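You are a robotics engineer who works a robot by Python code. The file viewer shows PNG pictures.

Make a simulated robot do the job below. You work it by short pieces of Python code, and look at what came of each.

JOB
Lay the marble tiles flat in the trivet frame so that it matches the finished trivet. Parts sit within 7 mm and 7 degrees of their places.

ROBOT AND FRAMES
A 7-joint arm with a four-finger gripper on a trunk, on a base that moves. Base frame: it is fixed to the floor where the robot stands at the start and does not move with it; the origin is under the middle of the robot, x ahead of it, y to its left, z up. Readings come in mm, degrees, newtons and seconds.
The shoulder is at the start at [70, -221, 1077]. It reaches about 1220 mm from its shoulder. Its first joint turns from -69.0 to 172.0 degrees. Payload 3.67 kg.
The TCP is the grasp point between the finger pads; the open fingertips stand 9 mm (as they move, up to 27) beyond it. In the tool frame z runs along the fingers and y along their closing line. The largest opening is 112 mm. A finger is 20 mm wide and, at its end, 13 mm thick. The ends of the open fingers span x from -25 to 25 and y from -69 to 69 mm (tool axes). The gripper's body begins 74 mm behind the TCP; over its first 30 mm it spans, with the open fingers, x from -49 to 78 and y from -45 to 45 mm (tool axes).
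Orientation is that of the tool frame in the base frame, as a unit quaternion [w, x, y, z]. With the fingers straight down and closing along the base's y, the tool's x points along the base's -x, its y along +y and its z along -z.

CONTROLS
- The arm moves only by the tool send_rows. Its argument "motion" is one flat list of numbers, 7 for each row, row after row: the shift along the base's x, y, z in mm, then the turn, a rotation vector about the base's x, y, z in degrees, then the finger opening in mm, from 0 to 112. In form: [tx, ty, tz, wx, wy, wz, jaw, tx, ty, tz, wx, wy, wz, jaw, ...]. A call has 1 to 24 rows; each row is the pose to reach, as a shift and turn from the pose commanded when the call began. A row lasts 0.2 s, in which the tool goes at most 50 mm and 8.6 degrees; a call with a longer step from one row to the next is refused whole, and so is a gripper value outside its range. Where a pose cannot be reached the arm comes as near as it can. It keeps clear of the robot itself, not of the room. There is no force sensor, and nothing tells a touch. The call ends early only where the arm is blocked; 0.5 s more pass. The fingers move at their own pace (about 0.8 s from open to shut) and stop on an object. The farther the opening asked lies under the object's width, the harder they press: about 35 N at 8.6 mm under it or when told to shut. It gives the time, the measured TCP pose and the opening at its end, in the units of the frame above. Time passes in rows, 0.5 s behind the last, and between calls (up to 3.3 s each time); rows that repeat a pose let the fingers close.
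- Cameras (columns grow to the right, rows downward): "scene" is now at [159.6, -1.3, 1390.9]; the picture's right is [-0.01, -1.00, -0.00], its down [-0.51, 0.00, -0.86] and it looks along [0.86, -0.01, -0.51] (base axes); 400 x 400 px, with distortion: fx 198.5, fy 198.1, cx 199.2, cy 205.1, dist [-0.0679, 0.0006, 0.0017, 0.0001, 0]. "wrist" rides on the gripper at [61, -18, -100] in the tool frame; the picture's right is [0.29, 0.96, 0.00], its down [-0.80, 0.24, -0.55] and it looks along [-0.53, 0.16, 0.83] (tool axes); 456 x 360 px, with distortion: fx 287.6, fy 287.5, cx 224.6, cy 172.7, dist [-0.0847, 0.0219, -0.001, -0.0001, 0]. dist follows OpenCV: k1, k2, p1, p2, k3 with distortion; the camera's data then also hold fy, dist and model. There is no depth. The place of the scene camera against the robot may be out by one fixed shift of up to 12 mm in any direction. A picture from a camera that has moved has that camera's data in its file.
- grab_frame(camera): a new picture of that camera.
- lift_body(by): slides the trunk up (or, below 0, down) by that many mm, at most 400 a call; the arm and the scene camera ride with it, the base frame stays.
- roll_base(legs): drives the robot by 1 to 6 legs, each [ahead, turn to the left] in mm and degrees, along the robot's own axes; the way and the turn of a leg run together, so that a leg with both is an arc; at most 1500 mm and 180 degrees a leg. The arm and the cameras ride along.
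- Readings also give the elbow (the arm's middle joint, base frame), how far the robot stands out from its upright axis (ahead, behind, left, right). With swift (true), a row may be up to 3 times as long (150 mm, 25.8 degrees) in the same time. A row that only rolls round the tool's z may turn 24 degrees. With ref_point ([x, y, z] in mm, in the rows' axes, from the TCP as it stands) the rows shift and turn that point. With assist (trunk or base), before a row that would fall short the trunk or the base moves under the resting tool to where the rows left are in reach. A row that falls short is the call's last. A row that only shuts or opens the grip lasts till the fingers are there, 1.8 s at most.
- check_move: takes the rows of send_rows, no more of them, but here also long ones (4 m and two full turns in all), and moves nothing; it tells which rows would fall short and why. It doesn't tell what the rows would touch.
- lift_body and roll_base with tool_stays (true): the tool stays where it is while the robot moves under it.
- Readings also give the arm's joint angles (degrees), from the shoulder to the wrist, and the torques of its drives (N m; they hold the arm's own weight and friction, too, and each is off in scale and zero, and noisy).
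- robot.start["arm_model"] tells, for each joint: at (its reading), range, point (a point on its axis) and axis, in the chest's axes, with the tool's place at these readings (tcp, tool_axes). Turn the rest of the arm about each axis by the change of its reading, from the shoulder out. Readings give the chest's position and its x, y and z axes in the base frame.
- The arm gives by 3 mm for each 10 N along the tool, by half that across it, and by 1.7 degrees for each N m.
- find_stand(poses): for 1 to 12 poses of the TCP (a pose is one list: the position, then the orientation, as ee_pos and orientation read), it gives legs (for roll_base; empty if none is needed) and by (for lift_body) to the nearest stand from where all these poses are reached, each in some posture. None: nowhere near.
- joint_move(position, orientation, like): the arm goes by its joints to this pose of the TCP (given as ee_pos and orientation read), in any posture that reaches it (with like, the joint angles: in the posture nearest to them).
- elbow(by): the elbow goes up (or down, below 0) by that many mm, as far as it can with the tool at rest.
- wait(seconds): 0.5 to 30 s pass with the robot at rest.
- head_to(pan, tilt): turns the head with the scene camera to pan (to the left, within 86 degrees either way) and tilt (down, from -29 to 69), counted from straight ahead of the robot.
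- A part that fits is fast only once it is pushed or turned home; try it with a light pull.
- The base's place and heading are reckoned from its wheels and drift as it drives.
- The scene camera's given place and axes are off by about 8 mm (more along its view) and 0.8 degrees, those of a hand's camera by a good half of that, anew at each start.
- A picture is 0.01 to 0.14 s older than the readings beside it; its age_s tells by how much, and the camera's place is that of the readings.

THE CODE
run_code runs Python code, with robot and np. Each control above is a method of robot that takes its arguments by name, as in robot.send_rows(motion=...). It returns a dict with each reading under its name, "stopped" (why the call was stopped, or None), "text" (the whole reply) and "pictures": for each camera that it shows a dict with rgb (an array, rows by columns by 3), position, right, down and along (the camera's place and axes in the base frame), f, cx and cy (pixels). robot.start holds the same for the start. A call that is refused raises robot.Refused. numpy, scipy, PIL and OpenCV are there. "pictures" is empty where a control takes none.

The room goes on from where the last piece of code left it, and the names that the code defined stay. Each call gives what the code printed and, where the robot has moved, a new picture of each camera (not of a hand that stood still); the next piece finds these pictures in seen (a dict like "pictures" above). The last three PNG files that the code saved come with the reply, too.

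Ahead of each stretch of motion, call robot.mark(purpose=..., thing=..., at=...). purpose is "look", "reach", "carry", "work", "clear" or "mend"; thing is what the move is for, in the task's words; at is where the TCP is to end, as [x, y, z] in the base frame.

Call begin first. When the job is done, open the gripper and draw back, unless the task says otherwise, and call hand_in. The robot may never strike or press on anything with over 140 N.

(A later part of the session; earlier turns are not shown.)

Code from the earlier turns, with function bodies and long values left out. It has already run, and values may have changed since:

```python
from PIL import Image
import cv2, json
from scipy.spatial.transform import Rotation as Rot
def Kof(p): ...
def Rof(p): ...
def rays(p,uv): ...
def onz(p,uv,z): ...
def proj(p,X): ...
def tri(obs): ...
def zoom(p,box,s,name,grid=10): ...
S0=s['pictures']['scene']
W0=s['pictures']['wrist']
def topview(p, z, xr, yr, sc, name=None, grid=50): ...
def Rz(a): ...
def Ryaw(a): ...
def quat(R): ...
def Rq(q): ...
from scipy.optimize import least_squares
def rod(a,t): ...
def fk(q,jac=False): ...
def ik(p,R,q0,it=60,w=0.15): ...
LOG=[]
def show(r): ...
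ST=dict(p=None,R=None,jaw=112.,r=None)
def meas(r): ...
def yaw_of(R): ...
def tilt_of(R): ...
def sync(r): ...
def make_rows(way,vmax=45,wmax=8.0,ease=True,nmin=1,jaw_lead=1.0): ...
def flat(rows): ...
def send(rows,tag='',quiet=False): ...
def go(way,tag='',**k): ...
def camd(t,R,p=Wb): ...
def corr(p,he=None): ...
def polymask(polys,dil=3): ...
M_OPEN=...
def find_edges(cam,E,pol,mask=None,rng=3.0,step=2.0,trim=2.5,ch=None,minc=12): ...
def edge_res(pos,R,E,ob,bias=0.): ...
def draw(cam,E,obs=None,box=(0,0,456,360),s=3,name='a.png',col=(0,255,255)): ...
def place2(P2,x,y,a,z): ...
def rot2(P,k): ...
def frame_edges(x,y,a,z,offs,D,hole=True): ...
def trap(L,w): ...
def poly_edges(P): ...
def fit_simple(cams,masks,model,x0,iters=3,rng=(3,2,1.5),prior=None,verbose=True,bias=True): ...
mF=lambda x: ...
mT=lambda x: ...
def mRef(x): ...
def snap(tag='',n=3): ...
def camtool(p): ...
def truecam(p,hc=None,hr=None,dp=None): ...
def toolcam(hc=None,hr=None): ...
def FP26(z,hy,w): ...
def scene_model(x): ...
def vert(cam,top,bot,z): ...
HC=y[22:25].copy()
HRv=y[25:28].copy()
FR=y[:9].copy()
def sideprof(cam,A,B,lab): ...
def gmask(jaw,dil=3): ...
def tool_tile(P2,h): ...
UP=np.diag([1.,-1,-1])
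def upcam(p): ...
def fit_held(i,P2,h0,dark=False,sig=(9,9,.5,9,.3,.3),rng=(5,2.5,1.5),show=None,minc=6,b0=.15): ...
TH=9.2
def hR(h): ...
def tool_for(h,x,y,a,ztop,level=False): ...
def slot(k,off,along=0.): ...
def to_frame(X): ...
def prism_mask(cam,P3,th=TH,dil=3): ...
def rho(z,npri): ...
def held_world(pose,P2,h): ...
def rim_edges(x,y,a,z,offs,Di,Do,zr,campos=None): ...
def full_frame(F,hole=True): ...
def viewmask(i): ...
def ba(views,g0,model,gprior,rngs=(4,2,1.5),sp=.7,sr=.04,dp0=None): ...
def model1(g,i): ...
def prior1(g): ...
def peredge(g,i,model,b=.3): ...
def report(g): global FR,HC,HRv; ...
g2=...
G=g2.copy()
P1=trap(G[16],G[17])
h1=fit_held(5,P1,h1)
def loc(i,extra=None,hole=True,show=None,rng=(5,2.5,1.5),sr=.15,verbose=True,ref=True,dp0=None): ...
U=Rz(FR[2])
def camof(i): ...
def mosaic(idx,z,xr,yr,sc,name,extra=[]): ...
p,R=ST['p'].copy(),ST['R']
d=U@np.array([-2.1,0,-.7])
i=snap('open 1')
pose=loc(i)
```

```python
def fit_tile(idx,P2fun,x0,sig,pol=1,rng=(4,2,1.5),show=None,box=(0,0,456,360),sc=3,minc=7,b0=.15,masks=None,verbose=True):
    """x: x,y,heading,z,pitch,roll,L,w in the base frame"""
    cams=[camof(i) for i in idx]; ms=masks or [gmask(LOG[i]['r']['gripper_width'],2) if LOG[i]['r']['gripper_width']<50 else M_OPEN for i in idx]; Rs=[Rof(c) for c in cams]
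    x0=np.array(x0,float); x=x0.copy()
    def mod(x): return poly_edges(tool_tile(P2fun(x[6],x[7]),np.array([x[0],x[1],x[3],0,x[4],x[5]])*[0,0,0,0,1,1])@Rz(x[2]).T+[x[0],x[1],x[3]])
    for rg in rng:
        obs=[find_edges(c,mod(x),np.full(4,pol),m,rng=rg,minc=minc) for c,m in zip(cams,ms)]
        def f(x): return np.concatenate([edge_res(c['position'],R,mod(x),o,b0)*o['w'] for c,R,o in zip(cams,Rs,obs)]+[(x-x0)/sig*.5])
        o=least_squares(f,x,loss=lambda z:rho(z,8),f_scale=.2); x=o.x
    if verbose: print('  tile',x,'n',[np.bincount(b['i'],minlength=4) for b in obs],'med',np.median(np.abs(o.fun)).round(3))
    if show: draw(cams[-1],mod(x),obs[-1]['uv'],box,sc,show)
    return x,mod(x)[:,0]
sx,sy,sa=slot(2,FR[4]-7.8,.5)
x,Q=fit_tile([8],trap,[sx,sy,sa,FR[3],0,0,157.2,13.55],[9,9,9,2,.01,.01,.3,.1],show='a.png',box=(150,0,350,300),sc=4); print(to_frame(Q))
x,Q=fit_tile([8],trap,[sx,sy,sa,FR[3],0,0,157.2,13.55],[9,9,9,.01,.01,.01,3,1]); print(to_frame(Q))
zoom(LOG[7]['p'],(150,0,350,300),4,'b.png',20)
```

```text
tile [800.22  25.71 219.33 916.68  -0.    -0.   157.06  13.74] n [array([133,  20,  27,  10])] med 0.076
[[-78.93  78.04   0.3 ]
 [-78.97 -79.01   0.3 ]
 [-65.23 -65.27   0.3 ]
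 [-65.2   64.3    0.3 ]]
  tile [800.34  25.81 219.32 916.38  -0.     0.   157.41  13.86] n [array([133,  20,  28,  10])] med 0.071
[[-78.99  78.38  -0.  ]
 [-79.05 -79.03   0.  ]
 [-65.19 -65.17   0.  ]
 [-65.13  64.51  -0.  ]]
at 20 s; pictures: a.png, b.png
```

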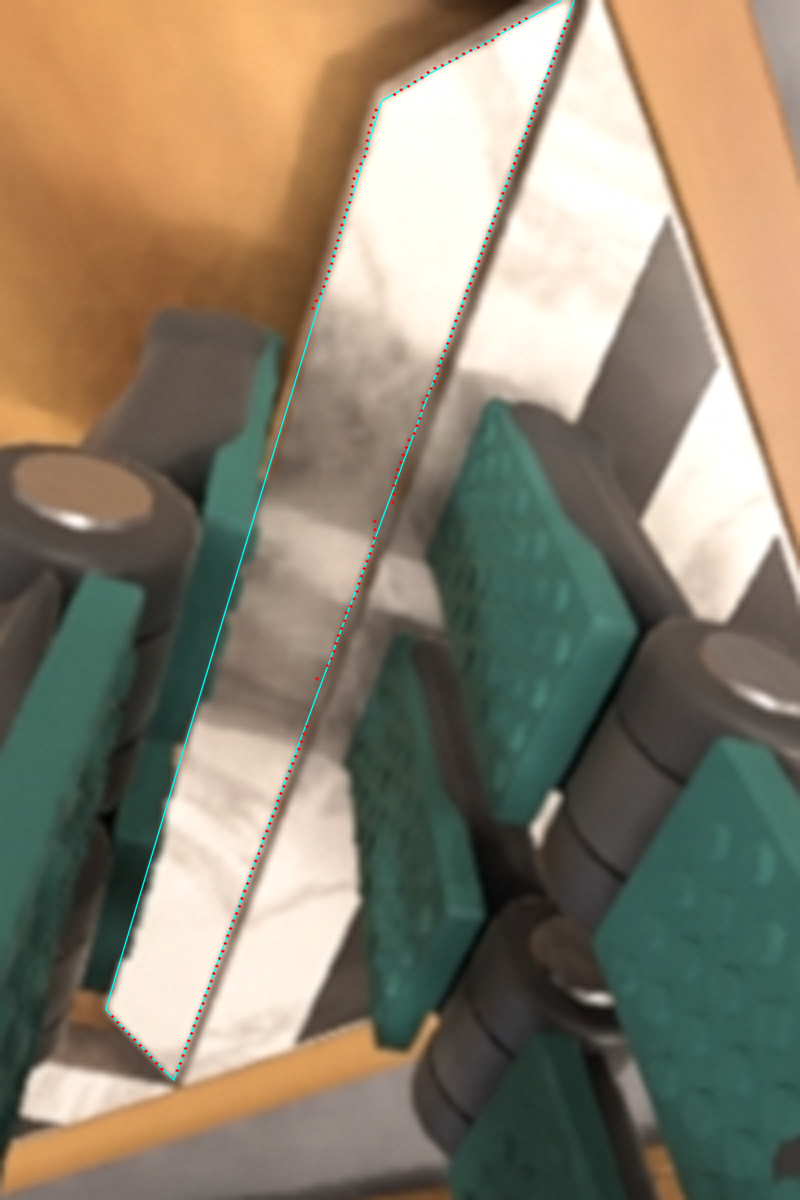

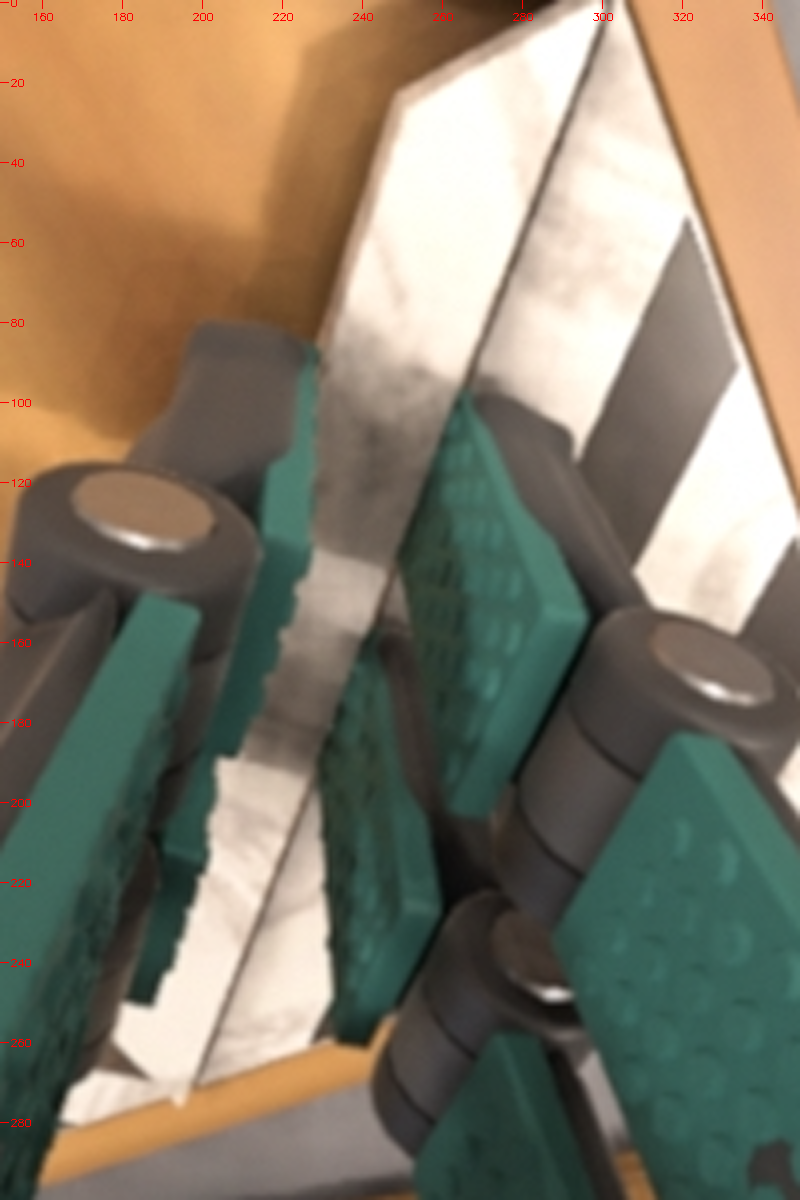

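```python
ZT=908.1; WD=13.7
SH={'A':trap(157.2,WD),'B':trap(128.9,WD),'C':trap(100.6,WD),'D':trap(72.3,WD),'E':np.array([[-1,-1],[1,-1],[1,1],[-1,1.]])*11.75}
DARK={'A':0,'B':1,'C':0,'D':1,'E':0}
# name: x, y, outward normal of the long side
init={'A2':(1110,252,192.6),'A3':(1111,60,-92),'A4':(668,-20,-6),'B1':(1046,288,-6),'B2':(1176,153,3),'B3':(1079,-117,185),'B4':(1144,-117,-5),
'C1':(1082,140,-94),'C2':(1197,-68,178),'C3':(1080,-212,82),'C4':(848,-191,86),'D1':(1186,247,76),'D2':(1124,0,-122),'D3':(1198,-225,90),'D4':(712,-172,83),
'E1':(1124,98,0),'E2':(1203,17,0),'E3':(997,-186,35),'E4':(706,119,40)}
TL={k:dict(x=np.array([v[0],v[1],v[2]+90,ZT],float),ok=False) for k,v in init.items()}
def tile_poly(name,x=None):
    x=TL[name]['x'] if x is None else x; return place2(SH[name[0]],*x[:4])
def prism_edges(Q,cam,dark,sel=None,down=np.array([0,0,-1.])):
    """edges of a flat prism that a camera can measure; sel keeps the choice fixed while fitting"""
    E=poly_edges(Q)
    if sel is None:
        sel=[]
        for j,(A,B) in enumerate(E):
            n=np.cross(B-A,-down); n/=np.linalg.norm(n); M=(A+B)/2; v=cam['position']-M; vis=v@n>0
            wpx=TH*abs(v@n)/(v@v)*287
            if not vis: sel.append((j,0,-1 if dark else 1,1.))
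            elif dark:
                sel.append((j,1,-1,.7))
                if wpx>5: sel.append((j,0,1,1.))
            else: sel.append((j,0,1,1. if wpx>3 else .5))
    return np.array([E[j]+down*TH*b for j,b,_,_ in sel]),np.array([s_[2] for s_ in sel]),np.array([s_[3] for s_ in sel]),sel
def gm(i,d=2):
    j=LOG[i]['r']['gripper_width']; m=gmask(j,d) if j<50 else M_OPEN.copy()
    if LOG[i].get('held') is not None and j<50 and LOG[i].get('holding',True): m=m|prism_mask(upcam(LOG[i]['p']),tool_tile(*LOG[i]['held']))
    return m
def fit_loose(name,idx,rng=(6,3,1.5),sz=.01,verbose=True,scale=False,store=True,masks=None,x0=None):
    cams=[camof(i) for i in idx]; ms=masks or [gm(i) for i in idx]; Rs=[Rof(c) for c in cams]; dark=DARK[name[0]]
    x0=np.r_[TL[name]['x'] if x0 is None else x0,0,0]; x=x0.copy(); P=SH[name[0]]
    def poly(x):
        P2=P+np.sign(P)*[x[4]/2,x[5]/2]; return place2(P2,*x[:4])
    for rg in rng:
        obs=[];sels=[]
        for c,m in zip(cams,ms):
            E,pol,w,sel=prism_edges(poly(x),c,dark); ob=find_edges(c,E,pol,m,rng=rg,minc=5,step=1.5,trim=2); ob['w']=np.sqrt(ob['w'])*w[ob['i']]; obs.append(ob); sels.append(sel)
        def f(x): return np.concatenate([edge_res(c['position'],R,prism_edges(poly(x),c,dark,s_)[0],o,.25)*o['w'] for c,R,o,s_ in zip(cams,Rs,obs,sels)]+[(x-x0)/[10,10,10,sz,3 if scale else .01,1 if scale else .01]*.5])
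        o=least_squares(f,x,loss=lambda z:rho(z,6),f_scale=.3); x=o.x
    sd=np.sqrt(np.diag(np.linalg.inv(o.jac.T@o.jac)))*.5; n=[len(b['i']) for b in obs]
    if verbose: print(' ',name,x,'n',n,'med',np.median(np.abs(o.fun)).round(2),'sd',sd[:4])
    if store and sum(n)>25: TL[name].update(x=x[:4].copy(),ok=sd[:2].max()<.6,sd=sd[:3])
    return x,obs
LOG[8]['holding']=False
for nme in ['A2','A3','B1','B2','B3','C1','D1','D2','E1','E4','A4']:
    fit_loose(nme,[0,2,3,4,5,6,7])
def draw_tiles(i,name='a.png',names=None,**k):
    E=np.concatenate([poly_edges(tile_poly(n)) for n in (names or TL)]); draw(camof(i),E,name=name,**k)
draw_tiles(2); draw_tiles(5,'b.png')
```

```text
A2 [1109.9   252.51  283.57  908.1     0.     -0.  ] n [110, 90, 0, 0, 0, 0, 0] med 0.06 sd [0.14 0.43 0.16 0.01]
  A3 [1109.5    61.62   -2.24  908.1    -0.      0.  ] n [9, 80, 117, 59, 105, 0, 0] med 0.11 sd [0.2  0.04 0.07 0.01]
  B1 [1045.2   291.8    84.19  908.1     0.     -0.  ] n [76, 54, 9, 0, 0, 0, 0] med 0.11 sd [0.16 0.6  0.26 0.01]
  B2 [1177.14  157.43   92.57  908.1     0.     -0.  ] n [44, 69, 78, 0, 16, 0, 0] med 0.3 sd [0.16 0.46 0.28 0.01]
  B3 [1080.21 -115.17  273.53  908.1     0.     -0.01] n [13, 34, 58, 125, 119, 0, 0] med 0.34 sd [0.07 0.12 0.1  0.01]
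  C1 [1082.33  139.08   -3.86  908.1     0.      0.  ] n [59, 82, 25, 0, 0, 0, 0] med 0.19 sd [0.37 0.11 0.26 0.01]
  D1 [1188.19  245.28  164.56  908.1     0.     -0.  ] n [42, 39, 0, 0, 0, 0, 0] med 0.15 sd [1.02 0.39 1.01 0.01]
  D2 [1127.99    3.13  -30.69  908.1    -0.     -0.01] n [0, 0, 172, 112, 166, 0, 0] med 0.27 sd [0.15 0.1  0.21 0.01]
  E1 [1125.53   97.9    83.05  908.1    -0.      0.  ] n [0, 29, 11, 0, 43, 0, 0] med 0.06 sd [0.11 0.11 0.83 0.01]
  E4 [704.98 119.08 141.25 908.1    0.     0.  ] n [48, 0, 18, 0, 11, 71, 52] med 0.12 sd [0.05 0.05 0.33 0.01]
  A4 [669.49 -20.15  84.44 908.1    0.     0.  ] n [0, 136, 0, 0, 0, 50, 0] med 0.1 sd [0.97 9.95 0.04 0.01]
at 20 s; pictures: a.png, b.png
```

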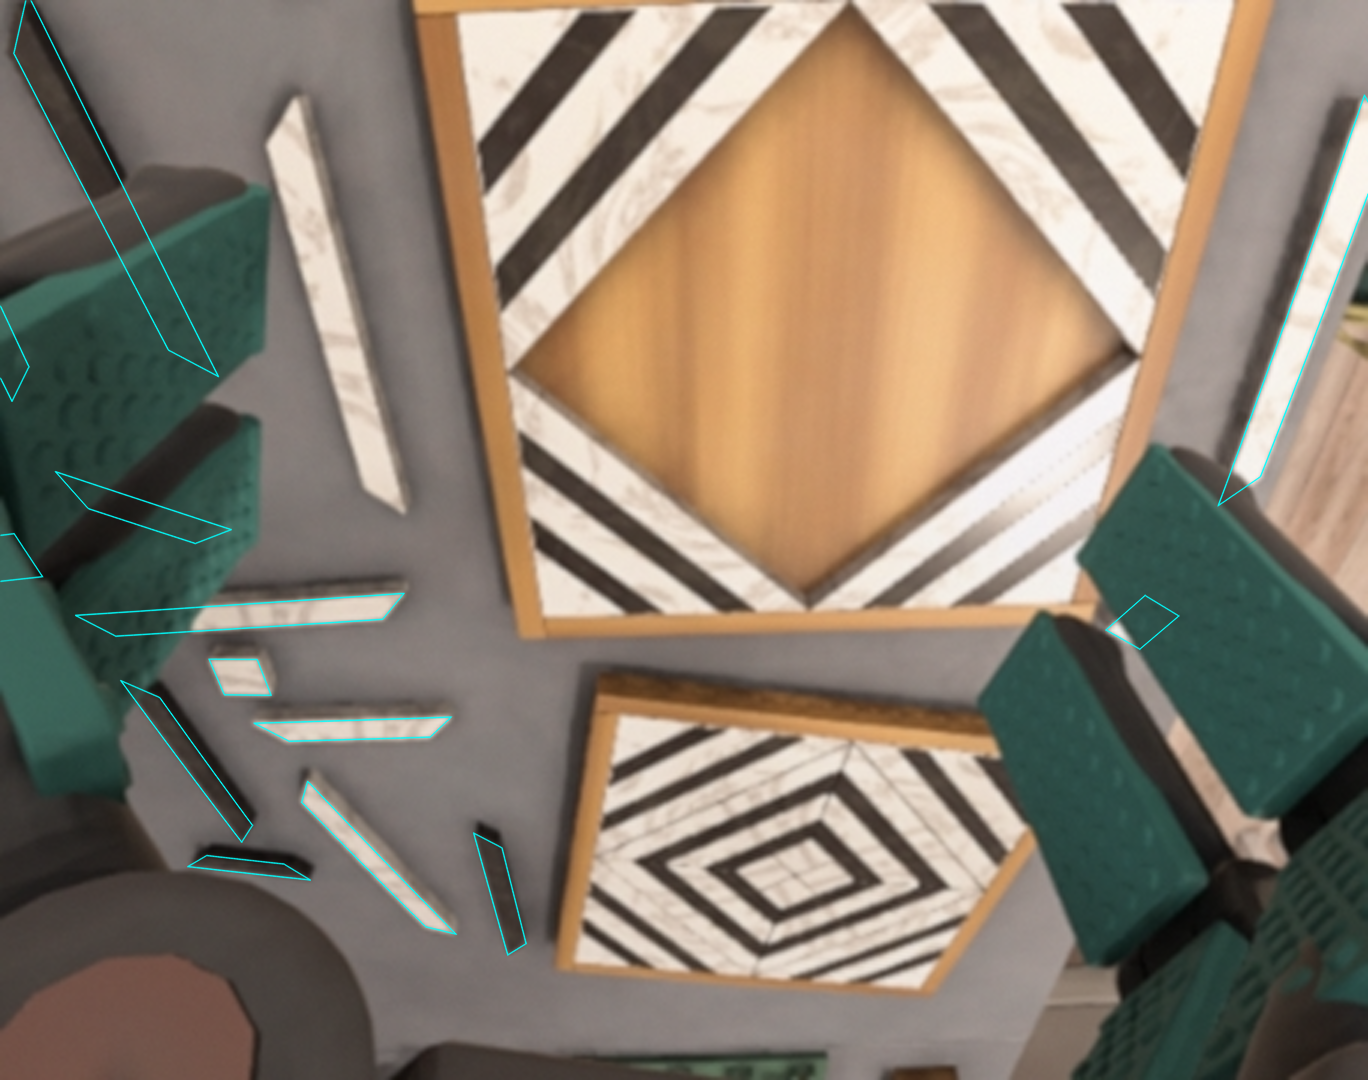

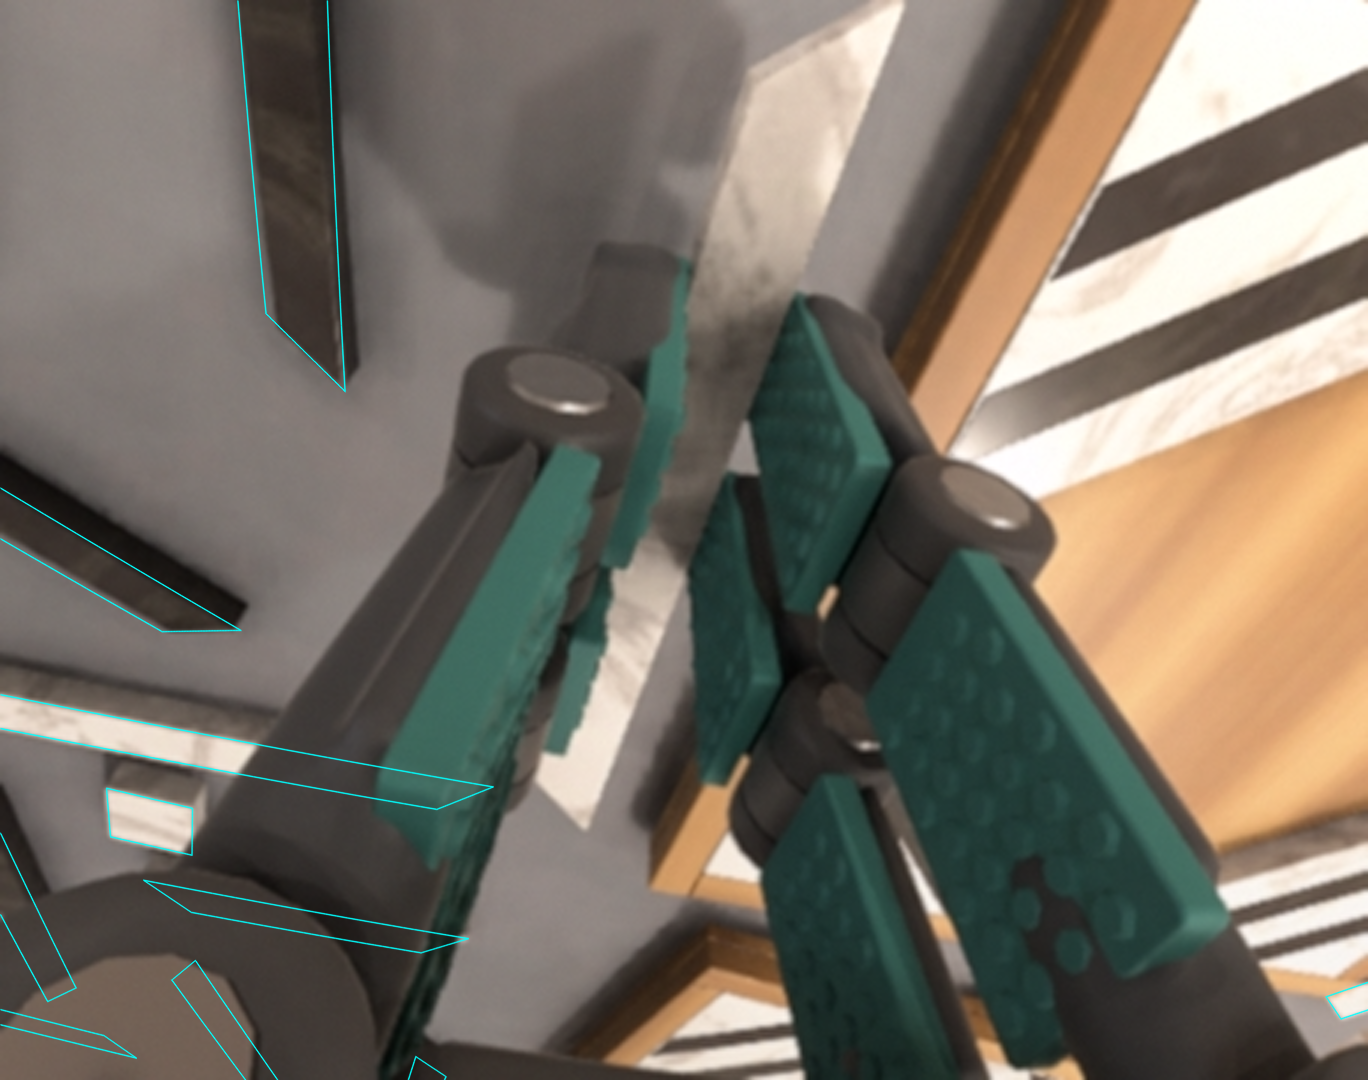

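```python
for nme in ['A3','B3','B2','D2','C1','E4','E1']:
    fit_loose(nme,[0,2,3,4,5,6,7],scale=True,store=False)
x,ob=fit_loose('B3',[5],scale=True,store=False)
draw(camof(5),prism_edges(tile_poly('B3',x),camof(5),1)[0],ob[0]['uv'],(60,0,140,140),8,'a.png')
x,ob=fit_loose('D2',[3],scale=True,store=False)
draw(camof(3),prism_edges(tile_poly('D2',x),camof(3),1)[0],ob[0]['uv'],(0,130,120,220),10,'b.png');
```

```text
A3 [1109.5    61.63   -2.24  908.1    -0.06    0.04] n [8, 80, 117, 59, 105, 0, 0] med 0.12 sd [0.25 0.05 0.07 0.01]
  B3 [1081.23 -114.62  275.81  908.1     1.9    -2.03] n [14, 75, 117, 295, 216, 0, 0] med 0.18 sd [0.04 0.29 0.06 0.01]
  B2 [1177.48  157.75   92.62  908.1     1.86   -1.81] n [44, 69, 76, 0, 19, 0, 0] med 0.05 sd [0.1  0.59 0.17 0.01]
  D2 [1127.64    2.54  -30.76  908.1     1.33   -1.78] n [0, 0, 196, 136, 171, 0, 0] med 0.2 sd [0.2  0.13 0.18 0.01]
  C1 [1083.11  138.96   -4.15  908.1     1.7     0.8 ] n [60, 83, 25, 0, 0, 0, 0] med 0.07 sd [0.37 0.1  0.22 0.01]
  E4 [704.95 119.09 141.3  908.1    0.1    0.15] n [48, 0, 18, 0, 11, 70, 52] med 0.1 sd [0.06 0.06 0.34 0.01]
  E1 [1125.49   97.9    83.08  908.1    -0.08    0.09] n [0, 29, 11, 0, 44, 0, 0] med 0.07 sd [0.24 0.12 0.82 0.01]
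  B3 [1081.39 -113.72  275.75  908.1     0.06   -1.88] n [217] med 0.06 sd [0.16 1.5  0.12 0.01]
  D2 [1127.51    2.69  -31.1   908.1     1.93   -1.88] n [197] med 0.11 sd [0.25 0.16 0.24 0.01]
at 20 s; pictures: a.png, b.png
```

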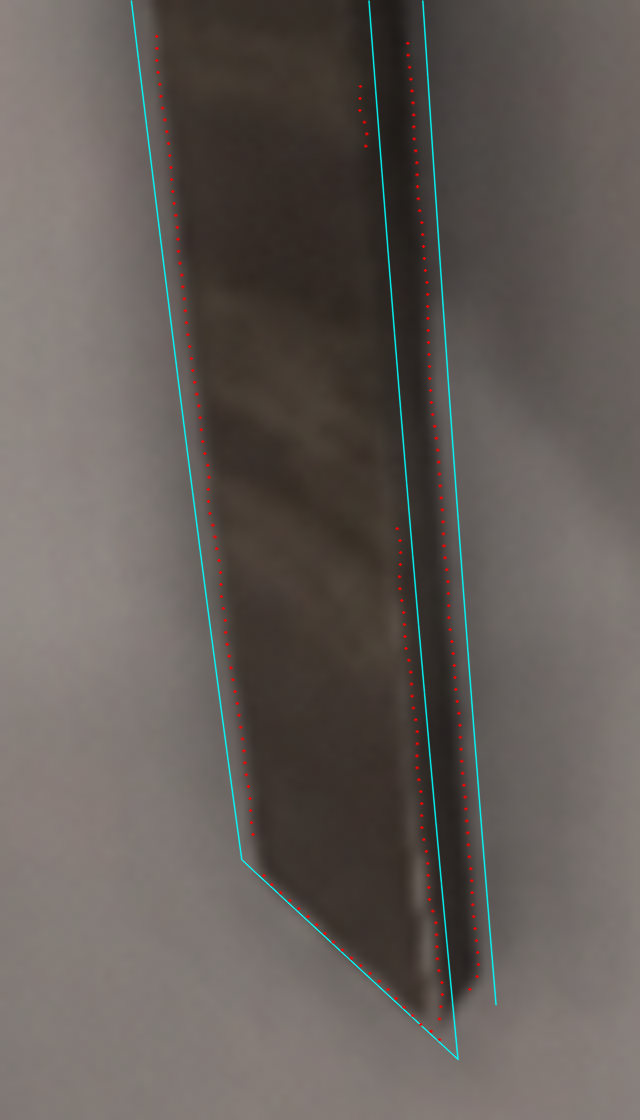

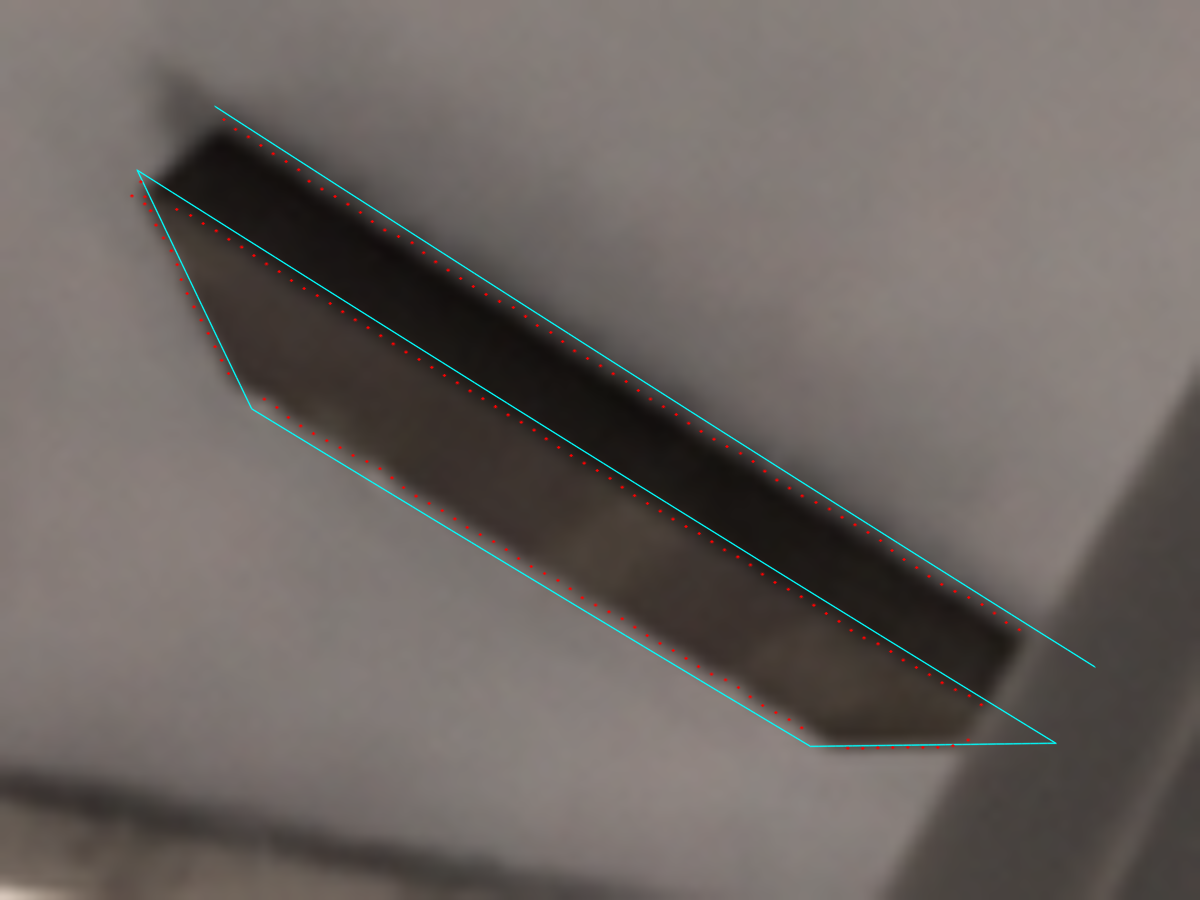

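```python
DIM={'A':(157.2,13.7),'B':(129.0,11.9),'C':(103.1,14.5),'D':(72.0,11.9),'E':(23.6,23.6)}
for k in 'ABCD': SH[k]=trap(*DIM[k])
SH['E']=np.array([[-1,-1],[1,-1],[1,1],[-1,1.]])*11.8
for nme in ['A2','A3','B1','B2','B3','C1','D1','D2','E1','E4']: fit_loose(nme,[0,2,3,4,5,6,7])
def wrap(a): return (a+180)%360-180
def arc_rows(p1,R1,jaw1,up=14,down=16,ztr=975,vmax=47,wmax=8.3,vend=9,vstart=14,p0=None,R0_=None,jaw0=None,dyaw=None):
    """rise, swing over and come down, on one rounded path"""
    p0=ST['p'] if p0 is None else p0; Ra=ST['R'] if R0_ is None else R0_; j0=ST['jaw'] if jaw0 is None else jaw0; p1=np.array(p1,float)
    a=p0+[0,0,up]; b=p1+[0,0,down]; zc=max(ztr,a[2],b[2])
    c1=np.r_[a[:2],a[2]+(zc-a[2])*1.33+4]; c2=np.r_[b[:2],b[2]+(zc-b[2])*1.33+4]
    t=np.linspace(0,1,200)[:,None]
    mid=(1-t)**3*a+3*(1-t)**2*t*c1+3*(1-t)*t**2*c2+t**3*b; sm=(3*t**2-2*t**3).ravel()
    P=np.r_[np.linspace(p0,a,20)[:-1],mid,np.linspace(b,p1,20)[1:]]; S=np.r_[np.zeros(19),sm,np.ones(19)]
    dy=wrap(yaw_of(R1)-yaw_of(Ra)) if dyaw is None else dyaw
    rest=Rot.from_matrix((Rz(dy)@Ra).T@R1).as_rotvec()
    ds=np.linalg.norm(np.diff(P,axis=0),axis=1); L=np.r_[0,np.cumsum(ds)]
    v=np.minimum(vmax,np.minimum(vstart+L[1:]*.9,vend+(L[-1]-L[1:])*.75))
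    cost=np.r_[0,np.cumsum(np.maximum(ds/v,np.abs(np.diff(S))*(abs(dy)+np.degrees(np.linalg.norm(rest)))/wmax)+1e-9)]
    n=int(np.ceil(cost[-1])); rows=[]
    for c in np.arange(1,n+1)/n*cost[-1]:
        p=np.array([np.interp(c,cost,P[:,k]) for k in range(3)]); s_=np.interp(c,cost,S)
        rows.append((p,Rz(dy*s_)@Ra@Rot.from_rotvec(rest*s_).as_matrix(),jaw1 if s_>.05 else j0))
    return rows
def send_all(rows,tag):
    while len(rows)>24:
        k=(len(rows)+1)//2; r=send(rows[:k],tag+' (part)'); rows=rows[k:]
        if r['stopped']: return r
    return send(rows,tag)
OFF={'A':17,'B':6,'C':0,'D':0,'E':0}; GD=4.4; TIP=27.0
def grasp_pose(name,yaw_near,off=None,gd=GD):
    x=TL[name]['x']; per=90 if name[0]=='E' else 180
    yaw=yaw_near+((x[2]-yaw_near+per/2)%per-per/2); R=Ryaw(yaw)
    return np.r_[x[:2],ZT-gd+TIP]+R[:,0]*(OFF[name[0]] if off is None else off),R
def in_hand(name,i,**k):
    """pose of the tile that lies between the open fingers, in the upright tool frame"""
    x,ob=fit_loose(name,[i],sz=1.0,store=False,**k)
    pt,Rt=camtool(LOG[i]['p']); dp=LOG[i].get('dp')
    if dp is not None: pt=pt+dp[:3]; Rt=Rot.from_rotvec(np.radians(dp[3:])).as_matrix()@Rt
    RU=Rt@UP; h=np.r_[RU.T@(np.r_[x[:2],x[3]]-pt),wrap(x[2]-yaw_of(Rt)-180),0,0]
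    print('  in hand',h); draw(camof(i),poly_edges(tile_poly(name,x)),ob[0]['uv']); return h
PL={'A1':dict(x=np.array([800.3,25.8,219.32,FR[3]]))}
pg,Rg=grasp_pose('A3',0); print(pg,yaw_of(Rg))
rows=arc_rows(pg,Rg,21)
for p,R,j in rows: print(p,round(yaw_of(R),1),j)
print(robot.check_move(motion=flat(rows))['text'])
```

```text
A2 [1109.9   252.51  283.57  908.1     0.     -0.  ] n [110, 90, 0, 0, 0, 0, 0] med 0.06 sd [0.14 0.43 0.16 0.01]
  A3 [1109.5    61.63   -2.24  908.1    -0.      0.  ] n [9, 80, 117, 59, 105, 0, 0] med 0.11 sd [0.2  0.04 0.07 0.01]
  B1 [1045.77  291.78   84.26  908.1     0.      0.  ] n [75, 53, 8, 0, 0, 0, 0] med 0.06 sd [0.15 0.61 0.23 0.01]
  B2 [1177.48  157.82   92.62  908.1     0.     -0.  ] n [44, 70, 75, 0, 20, 0, 0] med 0.05 sd [0.1  0.4  0.17 0.01]
  B3 [1081.27 -114.89  275.75  908.1     0.     -0.01] n [12, 69, 120, 295, 215, 0, 0] med 0.2 sd [0.04 0.12 0.06 0.01]
  C1 [1083.09  138.97   -4.16  908.1     0.      0.  ] n [60, 85, 27, 0, 0, 0, 0] med 0.07 sd [0.32 0.09 0.21 0.01]
  D1 [1188.2   245.75  164.18  908.1     0.      0.  ] n [42, 38, 0, 0, 0, 0, 0] med 0.06 sd [1.07 0.38 0.9  0.01]
  D2 [1127.68    2.5   -30.81  908.1    -0.     -0.  ] n [0, 0, 194, 136, 170, 0, 0] med 0.2 sd [0.15 0.1  0.18 0.01]
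  E1 [1125.49   97.92   83.04  908.1    -0.      0.  ] n [0, 29, 11, 0, 44, 0, 0] med 0.06 sd [0.11 0.11 0.82 0.01]
  E4 [704.96 119.09 141.25 908.1    0.     0.  ] n [48, 0, 18, 0, 11, 70, 52] med 0.1 sd [0.05 0.05 0.32 0.01]
[1092.52   62.29  930.7 ] -2.2360201485268902
[790.77  17.25 962.44] 38.9 22
[829.1   22.97 972.41] 33.7 21
[871.66  29.32 976.41] 27.9 21
[914.39  35.7  977.92] 22.0 21
[957.13  42.08 977.59] 16.2 21
[999.82  48.45 975.3 ] 10.4 21
[1042.27   54.79  970.23] 4.6 21
[1080.74   60.53  959.59] -0.6 21
[1092.52   62.29  942.21] -2.2 21
[1092.52   62.29  930.7 ] -2.2 21
every row is in reach
at 20 s; pictures: scene, wrist
```

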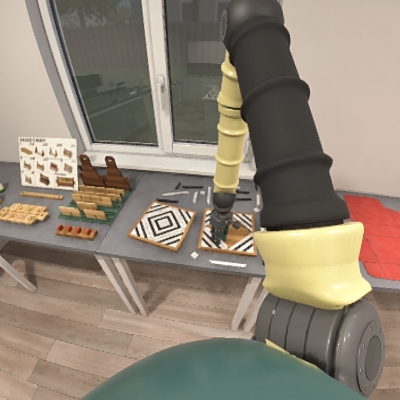

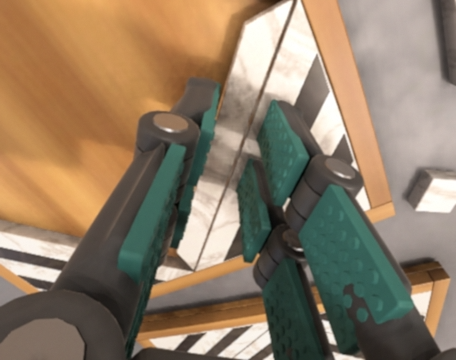

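```python
pg,Rg=grasp_pose('A3',0,off=22)
robot.mark(purpose="reach",thing="second long white marble strip",at=list(pg))
r=send(arc_rows(pg,Rg,22,down=22,vend=6),'at A3'); i=snap('at A3')
loc(i); h=in_hand('A3',i)
```

```text
[8] at A3 n=10 t=23.0 stop=None pos=[1088.6   63.5  930.4] err=[ 1.08  1.01 -0.3 ] yaw=-2.41 rerr=[-0.12 -0.34 -0.17] jaw=21.5 q=[114.4, 20.3, -29.6, 79.6, 31.0, -38.6, -8.5]
  snap[9] means=[125, 118, 113] camtool=[1086.33   63.92  931.58] err=[-1.19  1.44  0.88] yaw=-2.28 rerr=[-0.08 -0.09 -0.04]
  loc[9] dp=[0.  0.  0.  0.  0.  0.  0.3] n=0 med=0.000 sd=[0.67 0.67 0.67 0.12] true-cmd=[-1.19  1.44  0.88] rot-cmd=[-0.08 -0.09 -0.04]
  A3 [1109.01   61.48   -2.29  909.81   -0.      0.  ] n [290] med 0.09 sd [0.06 0.04 0.03 0.14]
  in hand [-22.72   1.51 -21.81 179.99   0.     0.  ]
at 23 s; pictures: scene, wrist, a.png
```

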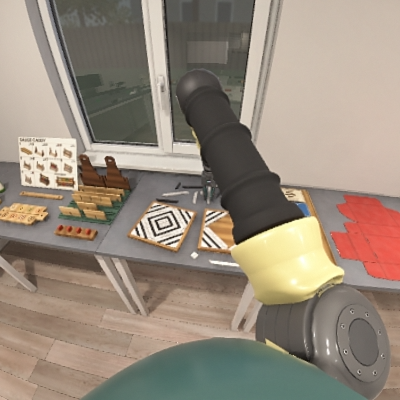

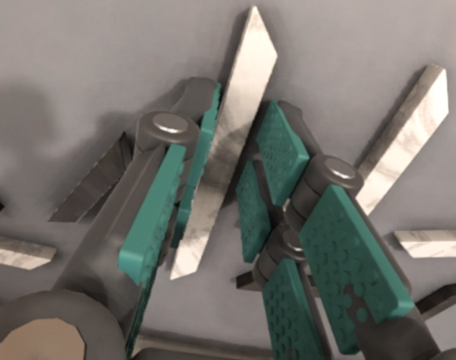

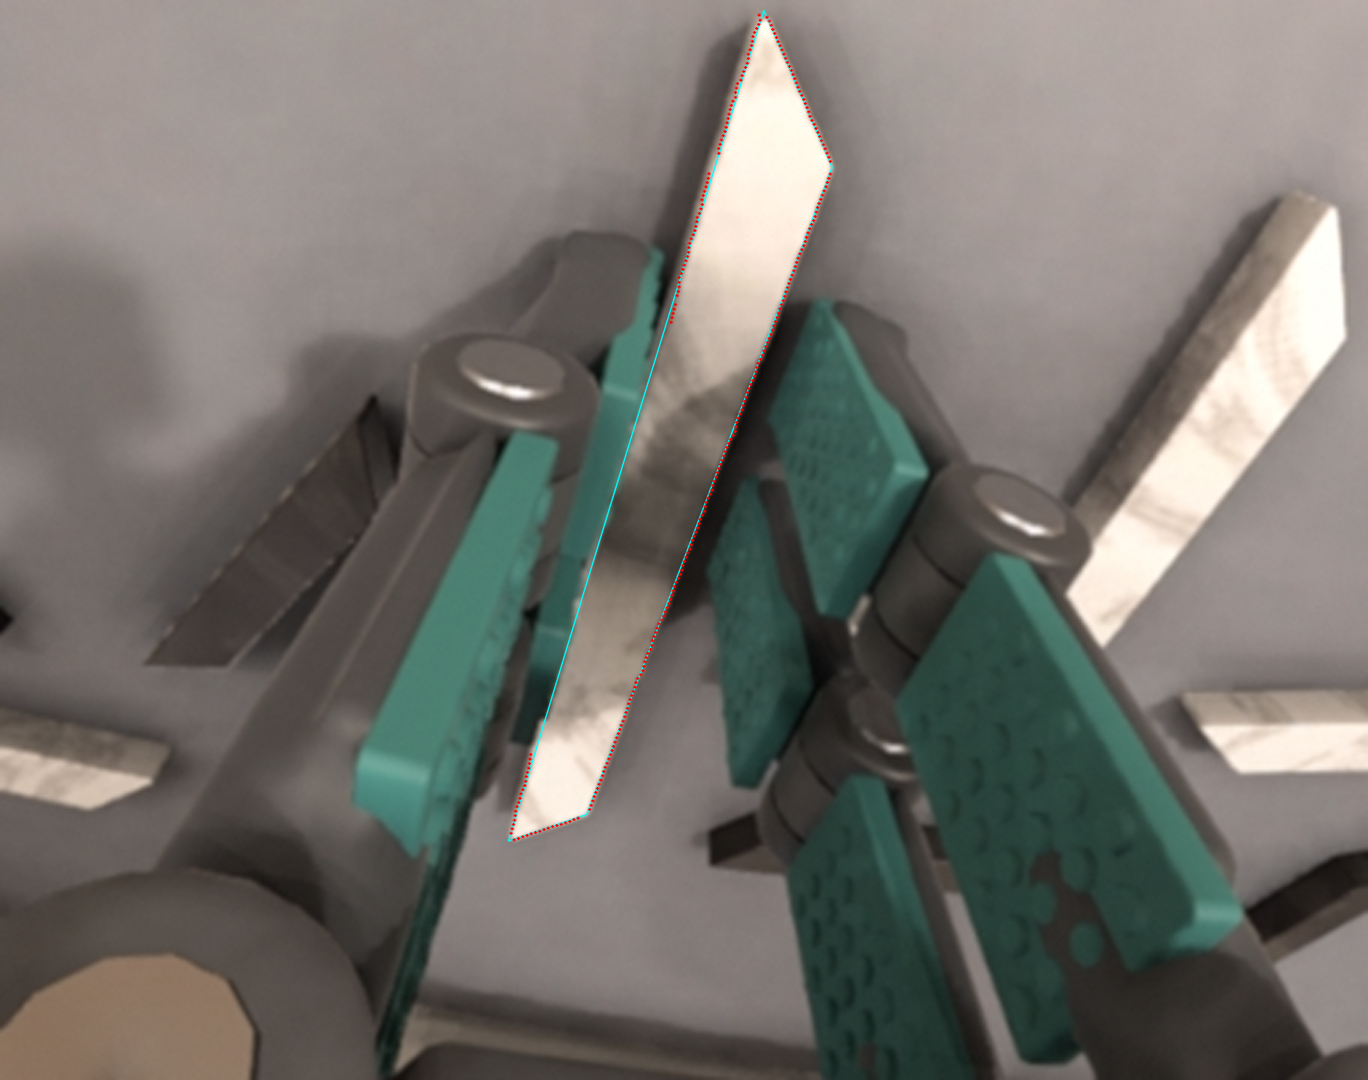

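```python
WALL={'A':80.7}
def pick_and_hover(name,h,k,outer,along=0.,clear=3.0,squeeze=4.7,dyaw=None,target=None):
    """close on the tile, lift it and bring it over slot k with its long side at 'outer' from the centre"""
    w=DIM[name[0]][1]; jaw=round(w-squeeze,1)
    sx,sy,sa=slot(k,outer-w/2,along) if target is None else target
    pt,Rt=tool_for(h,sx,sy,sa,FR[3]+TH+clear)
    robot.mark(purpose="carry",thing=THING[name[0]],at=[float(v) for v in pt-[0,0,clear+4.5]])
    rows=[(ST['p'].copy(),ST['R'],jaw)]+arc_rows(pt,Rt,jaw,up=24,down=9,ztr=972,vstart=9,vend=6,jaw0=jaw,dyaw=dyaw)
    r=send_all(rows,'over slot '+name); i=snap('over slot '+name); LOG[i]['held']=(SH[name[0]],h); LOG[i]['name']=name
    return i
THING={'A':'long white marble strip','B':'long black marble strip','C':'short white marble strip','D':'short black marble strip','E':'square marble tile'}
def placed_edges(cam,names=None):
    return None
def fit_held2(i,name,h0,sig=(1.5,.4,.5,.15,.3,.2),rng=(3,2,1.5),show=None,b0=.15,use=None):
    P2=SH[name[0]]; dark=DARK[name[0]]; c=upcam(LOG[i]['p']); m=gmask(LOG[i]['r']['gripper_width'],2); x=np.array(h0,float); Rc=Rof(c)
    for rg in rng:
        E,pol,w,sel=prism_edges(tool_tile(P2,x),c,dark)
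        ob=find_edges(c,E,pol,m,rng=rg,minc=5,step=1.5); ob['w']=np.sqrt(ob['w'])*w[ob['i']]
        def f(x): return np.r_[edge_res(c['position'],Rc,prism_edges(tool_tile(P2,x),c,dark,sel)[0],ob,b0)*ob['w']*.6,(x-h0)/sig*.5]
        o=least_squares(f,x,loss=lambda z:rho(z,6),f_scale=.12); x=o.x
    r=edge_res(c['position'],Rc,prism_edges(tool_tile(P2,x),c,dark,sel)[0],ob,b0)
    print('  held',x,'d',x-h0,'n',np.bincount(ob['i']),'res',[round(float(np.median(r[ob['i']==k])),2) for k in np.unique(ob['i'])])
    if show: draw(c,prism_edges(tool_tile(P2,x),c,dark,sel)[0],ob['uv'],(150,0,340,300),4,show)
    return x
def in_slot(Q,k):
    """corners as (outward, along, up) of side k"""
    return (np.array(Q)-[FR[0],FR[1],FR[3]])@Rz(FR[2]+90*k)
h=np.array([-22.7,-.1,-22.2,180,0,0])
i=pick_and_hover('A3',h,0,80.7-1.8)
pose=loc(i,show='a.png'); h2=fit_held2(i,'A3',h,show='b.png'); print(in_slot(held_world(pose,SH['A'],h2),0))
```

```text
[9] over slot A3 n=11 t=25.9 stop=None pos=[873.8 -99.6 952.7] err=[-0.68  0.32  1.92] yaw=39.52 rerr=[ 0.19 -0.18  0.17] jaw=13.9 q=[139.1, 34.1, -35.1, 115.9, 8.0, -12.8, -49.9]
  snap[10] means=[123, 132, 128] camtool=[ 873.34 -100.26  952.34] err=[-1.14 -0.34  1.56] yaw=39.38 rerr=[ 0.18 -0.12  0.04]
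  loc[10] dp=[ 0.42  0.85 -1.38 -0.16 -0.16 -0.3   0.32] n=874 med=0.094 sd=[0.04 0.04 0.08 0.03] true-cmd=[-0.72  0.5   0.18] rot-cmd=[ 0.02 -0.28 -0.26]
  held [-23.46   0.03 -22.42 180.05  -0.03   0.  ] d [-0.76  0.13 -0.22  0.05 -0.03  0.  ] n [45 13 86 35] res [0.02, 0.06, -0.0, 0.01]
[[ 78.06 -78.01  12.01]
 [ 78.64  79.19  12.55]
 [ 64.89  65.54  12.47]
 [ 64.42 -64.26  12.02]]
at 26 s; pictures: scene, wrist, a.png, b.png
```

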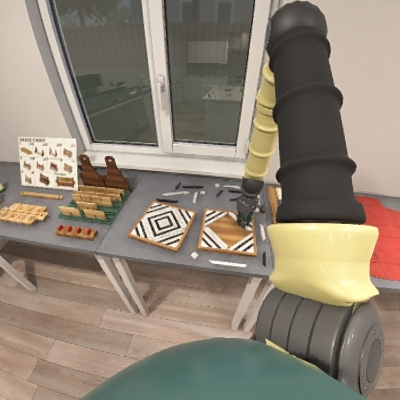

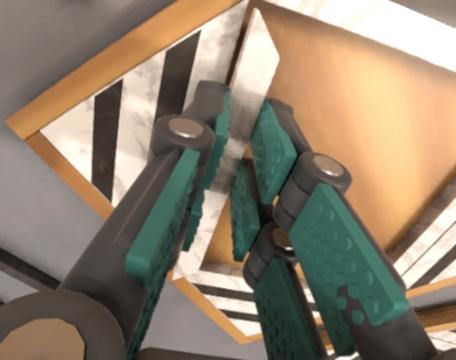

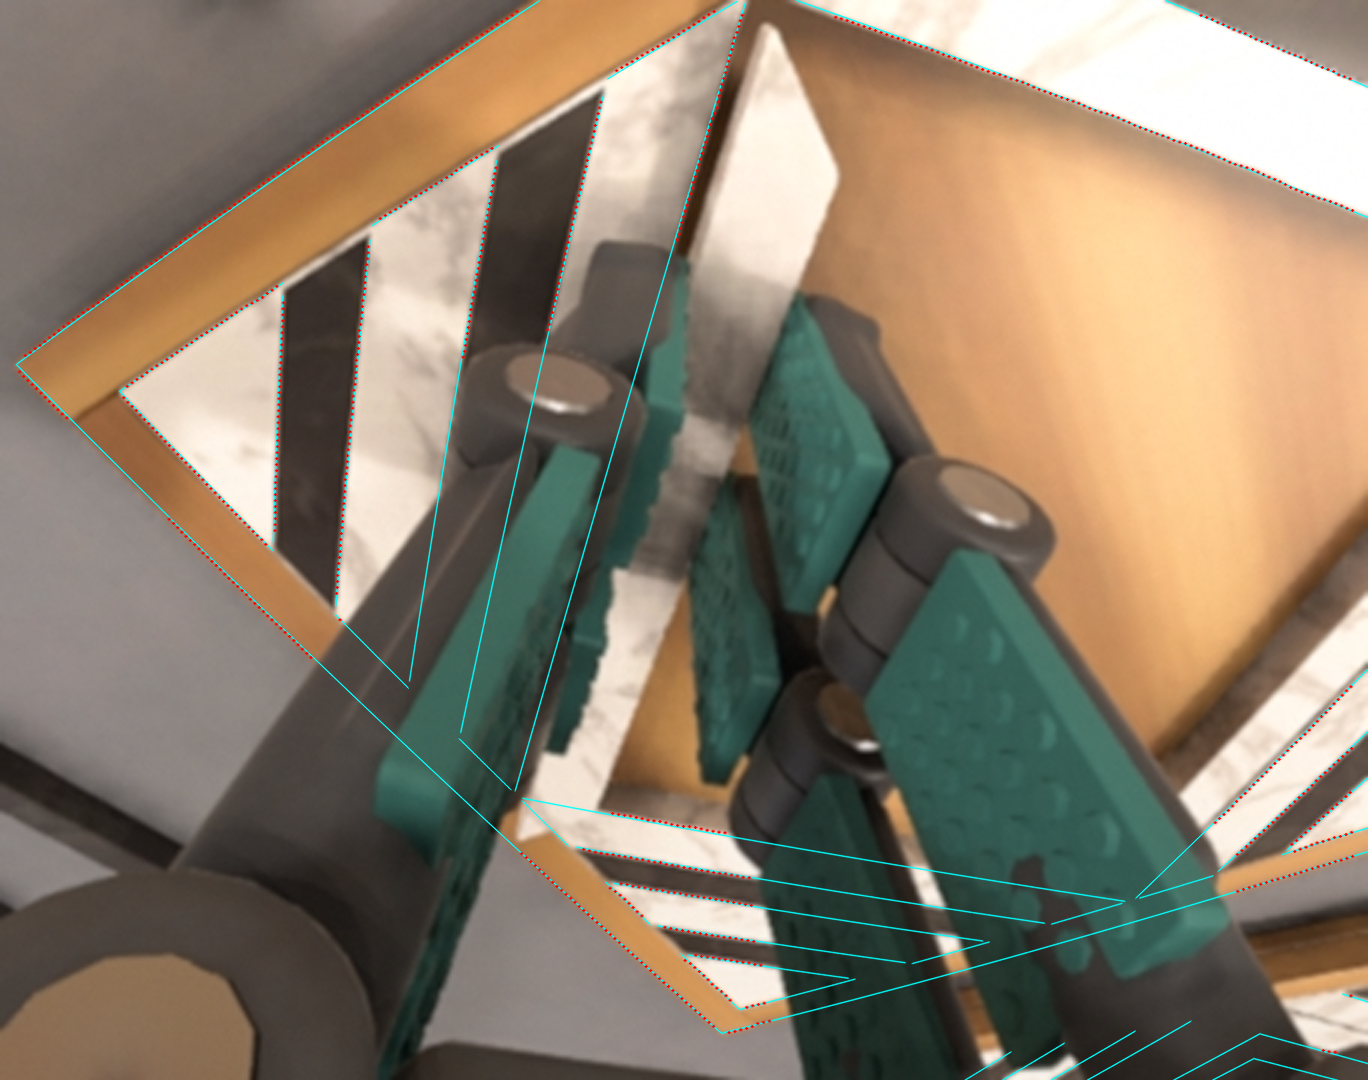

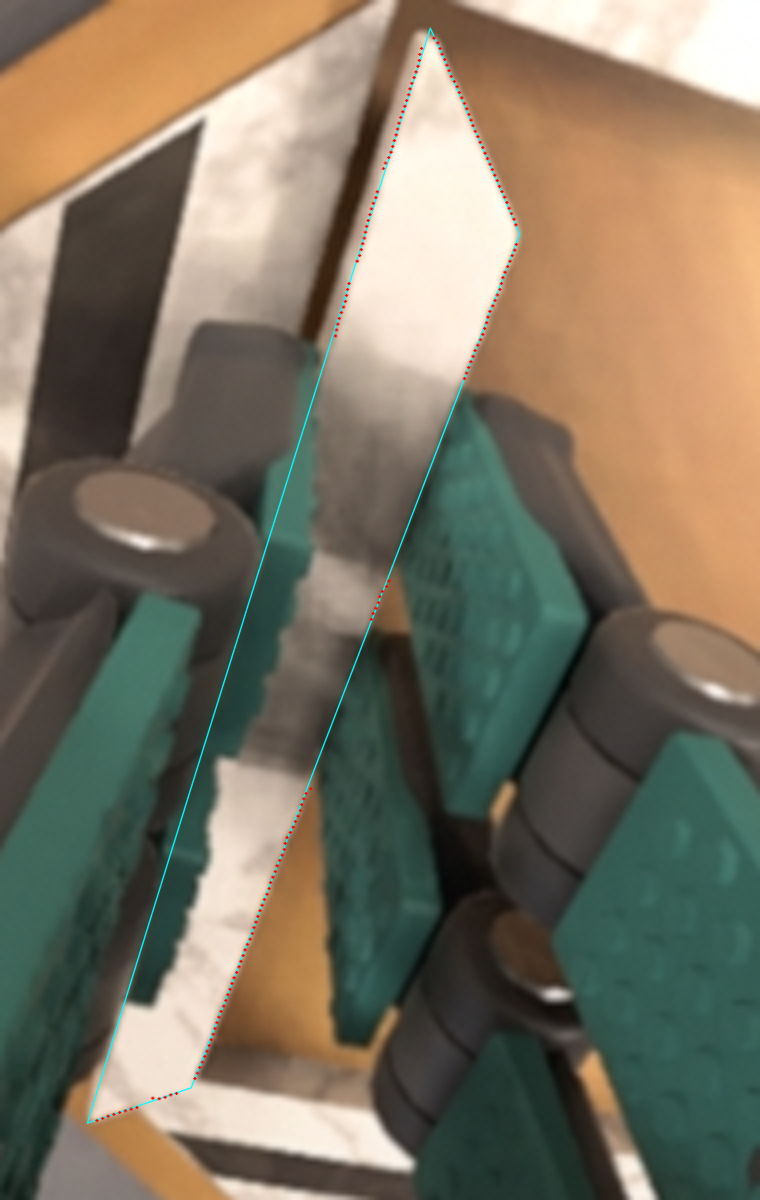

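```python
def model2(g,i):
    E,pol,ch,w=full_frame(g[:12]); w[0:20:5]=.4
    E[:20][np.arange(20)%5>0,:,2]+=g[12]
    if i>=8: w[10]=0
    return E,pol,ch,w
def prior2(g): return np.r_[prior1(g),(g[12])/.3*.6,(g[4]-80.69)/.15*.6]
g0=np.r_[FR,0,HC,HRv]
g3,sd=ba([0,2,3,4,5,6,7,8,10],g0,model2,prior2,rngs=(2,1.5),sr=.15)
print('frame',g3[:13],'\nsd',sd[:13],'\nmount',g3[13:],sd[13:])
for i in (7,8,10): peredge(g3,i,model2)
```

```text
0 [-0.21 -0.64 -0.08 -0.12  0.02 -0.07  0.33] sd [0.51 0.51 0.43] 653 0.073
2 [-0.43  0.09  0.05  0.07  0.02  0.04  0.31] sd [0.34 0.34 0.31] 1253 0.053
3 [ 0.05 -0.51  0.03 -0.01  0.1  -0.05  0.29] sd [0.34 0.36 0.33] 524 0.043
4 [ 0.34 -0.08  0.89  0.01  0.03 -0.    0.27] sd [0.35 0.36 0.37] 383 0.049
5 [0.09 0.22 0.44 0.05 0.01 0.01 0.27] sd [0.33 0.35 0.34] 563 0.047
6 [-0.61  1.08  0.02  0.03  0.21  0.32  0.33] sd [0.32 0.33 0.31] 452 0.067
7 [ 0.51 -0.31  0.18  0.02 -0.02  0.08  0.26] sd [0.31 0.33 0.31] 467 0.062
8 [ 0.23 -0.43 -0.41 -0.09 -0.1   0.01  0.27] sd [0.32 0.33 0.31] 445 0.055
10 [ 0.02  0.58 -1.12 -0.07 -0.14 -0.31  0.36] sd [0.29 0.27 0.27] 873 0.07
frame [845.97 -29.85 -50.7  916.37  80.7   95.02 107.08 122.62 134.58 160.32 177.29  -0.31   0.37] 
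sd [0.29 0.32 0.11 0.43 0.1  0.12 0.14 0.16 0.17 0.21 0.23 0.08 0.06] 
mount [ 58.07 -19.42 -88.26  -0.33  -0.03   0.16] [0.22 0.24 0.31 0.06 0.08 0.09]
7 {5: (0.18, 41), 6: (-0.02, 35), 7: (-0.04, 32), 8: (0.13, 18), 11: (0.06, 30), 12: (-0.1, 25), 13: (0.1, 10), 14: (-0.1, 3), 23: (-0.03, 8), 26: (0.22, 7), 27: (0.11, 12), 31: (0.06, 4), 32: (-0.0, 24), 34: (-0.09, 20), 36: (-0.06, 24), 44: (-0.3, 14), 45: (-0.01, 52), 46: (0.27, 108)}
8 {5: (0.17, 47), 6: (-0.03, 33), 7: (-0.03, 30), 8: (0.15, 19), 9: (0.13, 1), 11: (0.07, 38), 12: (-0.12, 18), 13: (-0.02, 9), 23: (-0.07, 6), 25: (-1.29, 1), 26: (0.11, 10), 27: (-0.04, 11), 32: (-0.01, 23), 34: (-0.09, 20), 36: (-0.15, 7), 44: (-0.36, 13), 45: (-0.02, 52), 46: (0.23, 107)}
10 {0: (0.22, 40), 1: (-0.11, 40), 2: (0.12, 33), 3: (-0.03, 60), 4: (0.09, 39), 5: (0.07, 20), 6: (-0.01, 29), 7: (0.05, 23), 8: (-0.01, 16), 9: (0.05, 12), 10: (-1.09, 34), 11: (-0.1, 27), 12: (-0.05, 14), 15: (-0.2, 93), 16: (0.11, 29), 22: (-0.07, 1), 23: (0.19, 8), 24: (-0.28, 35), 25: (-0.03, 12), 29: (-0.13, 11), 30: (0.05, 4), 39: (-0.21, 19), 41: (-0.05, 23), 43: (0.19, 31), 44: (-0.1, 90), 45: (-0.1, 29), 47: (-0.48, 101)}
at 26 s; pictures: none, as the robot has not moved
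```

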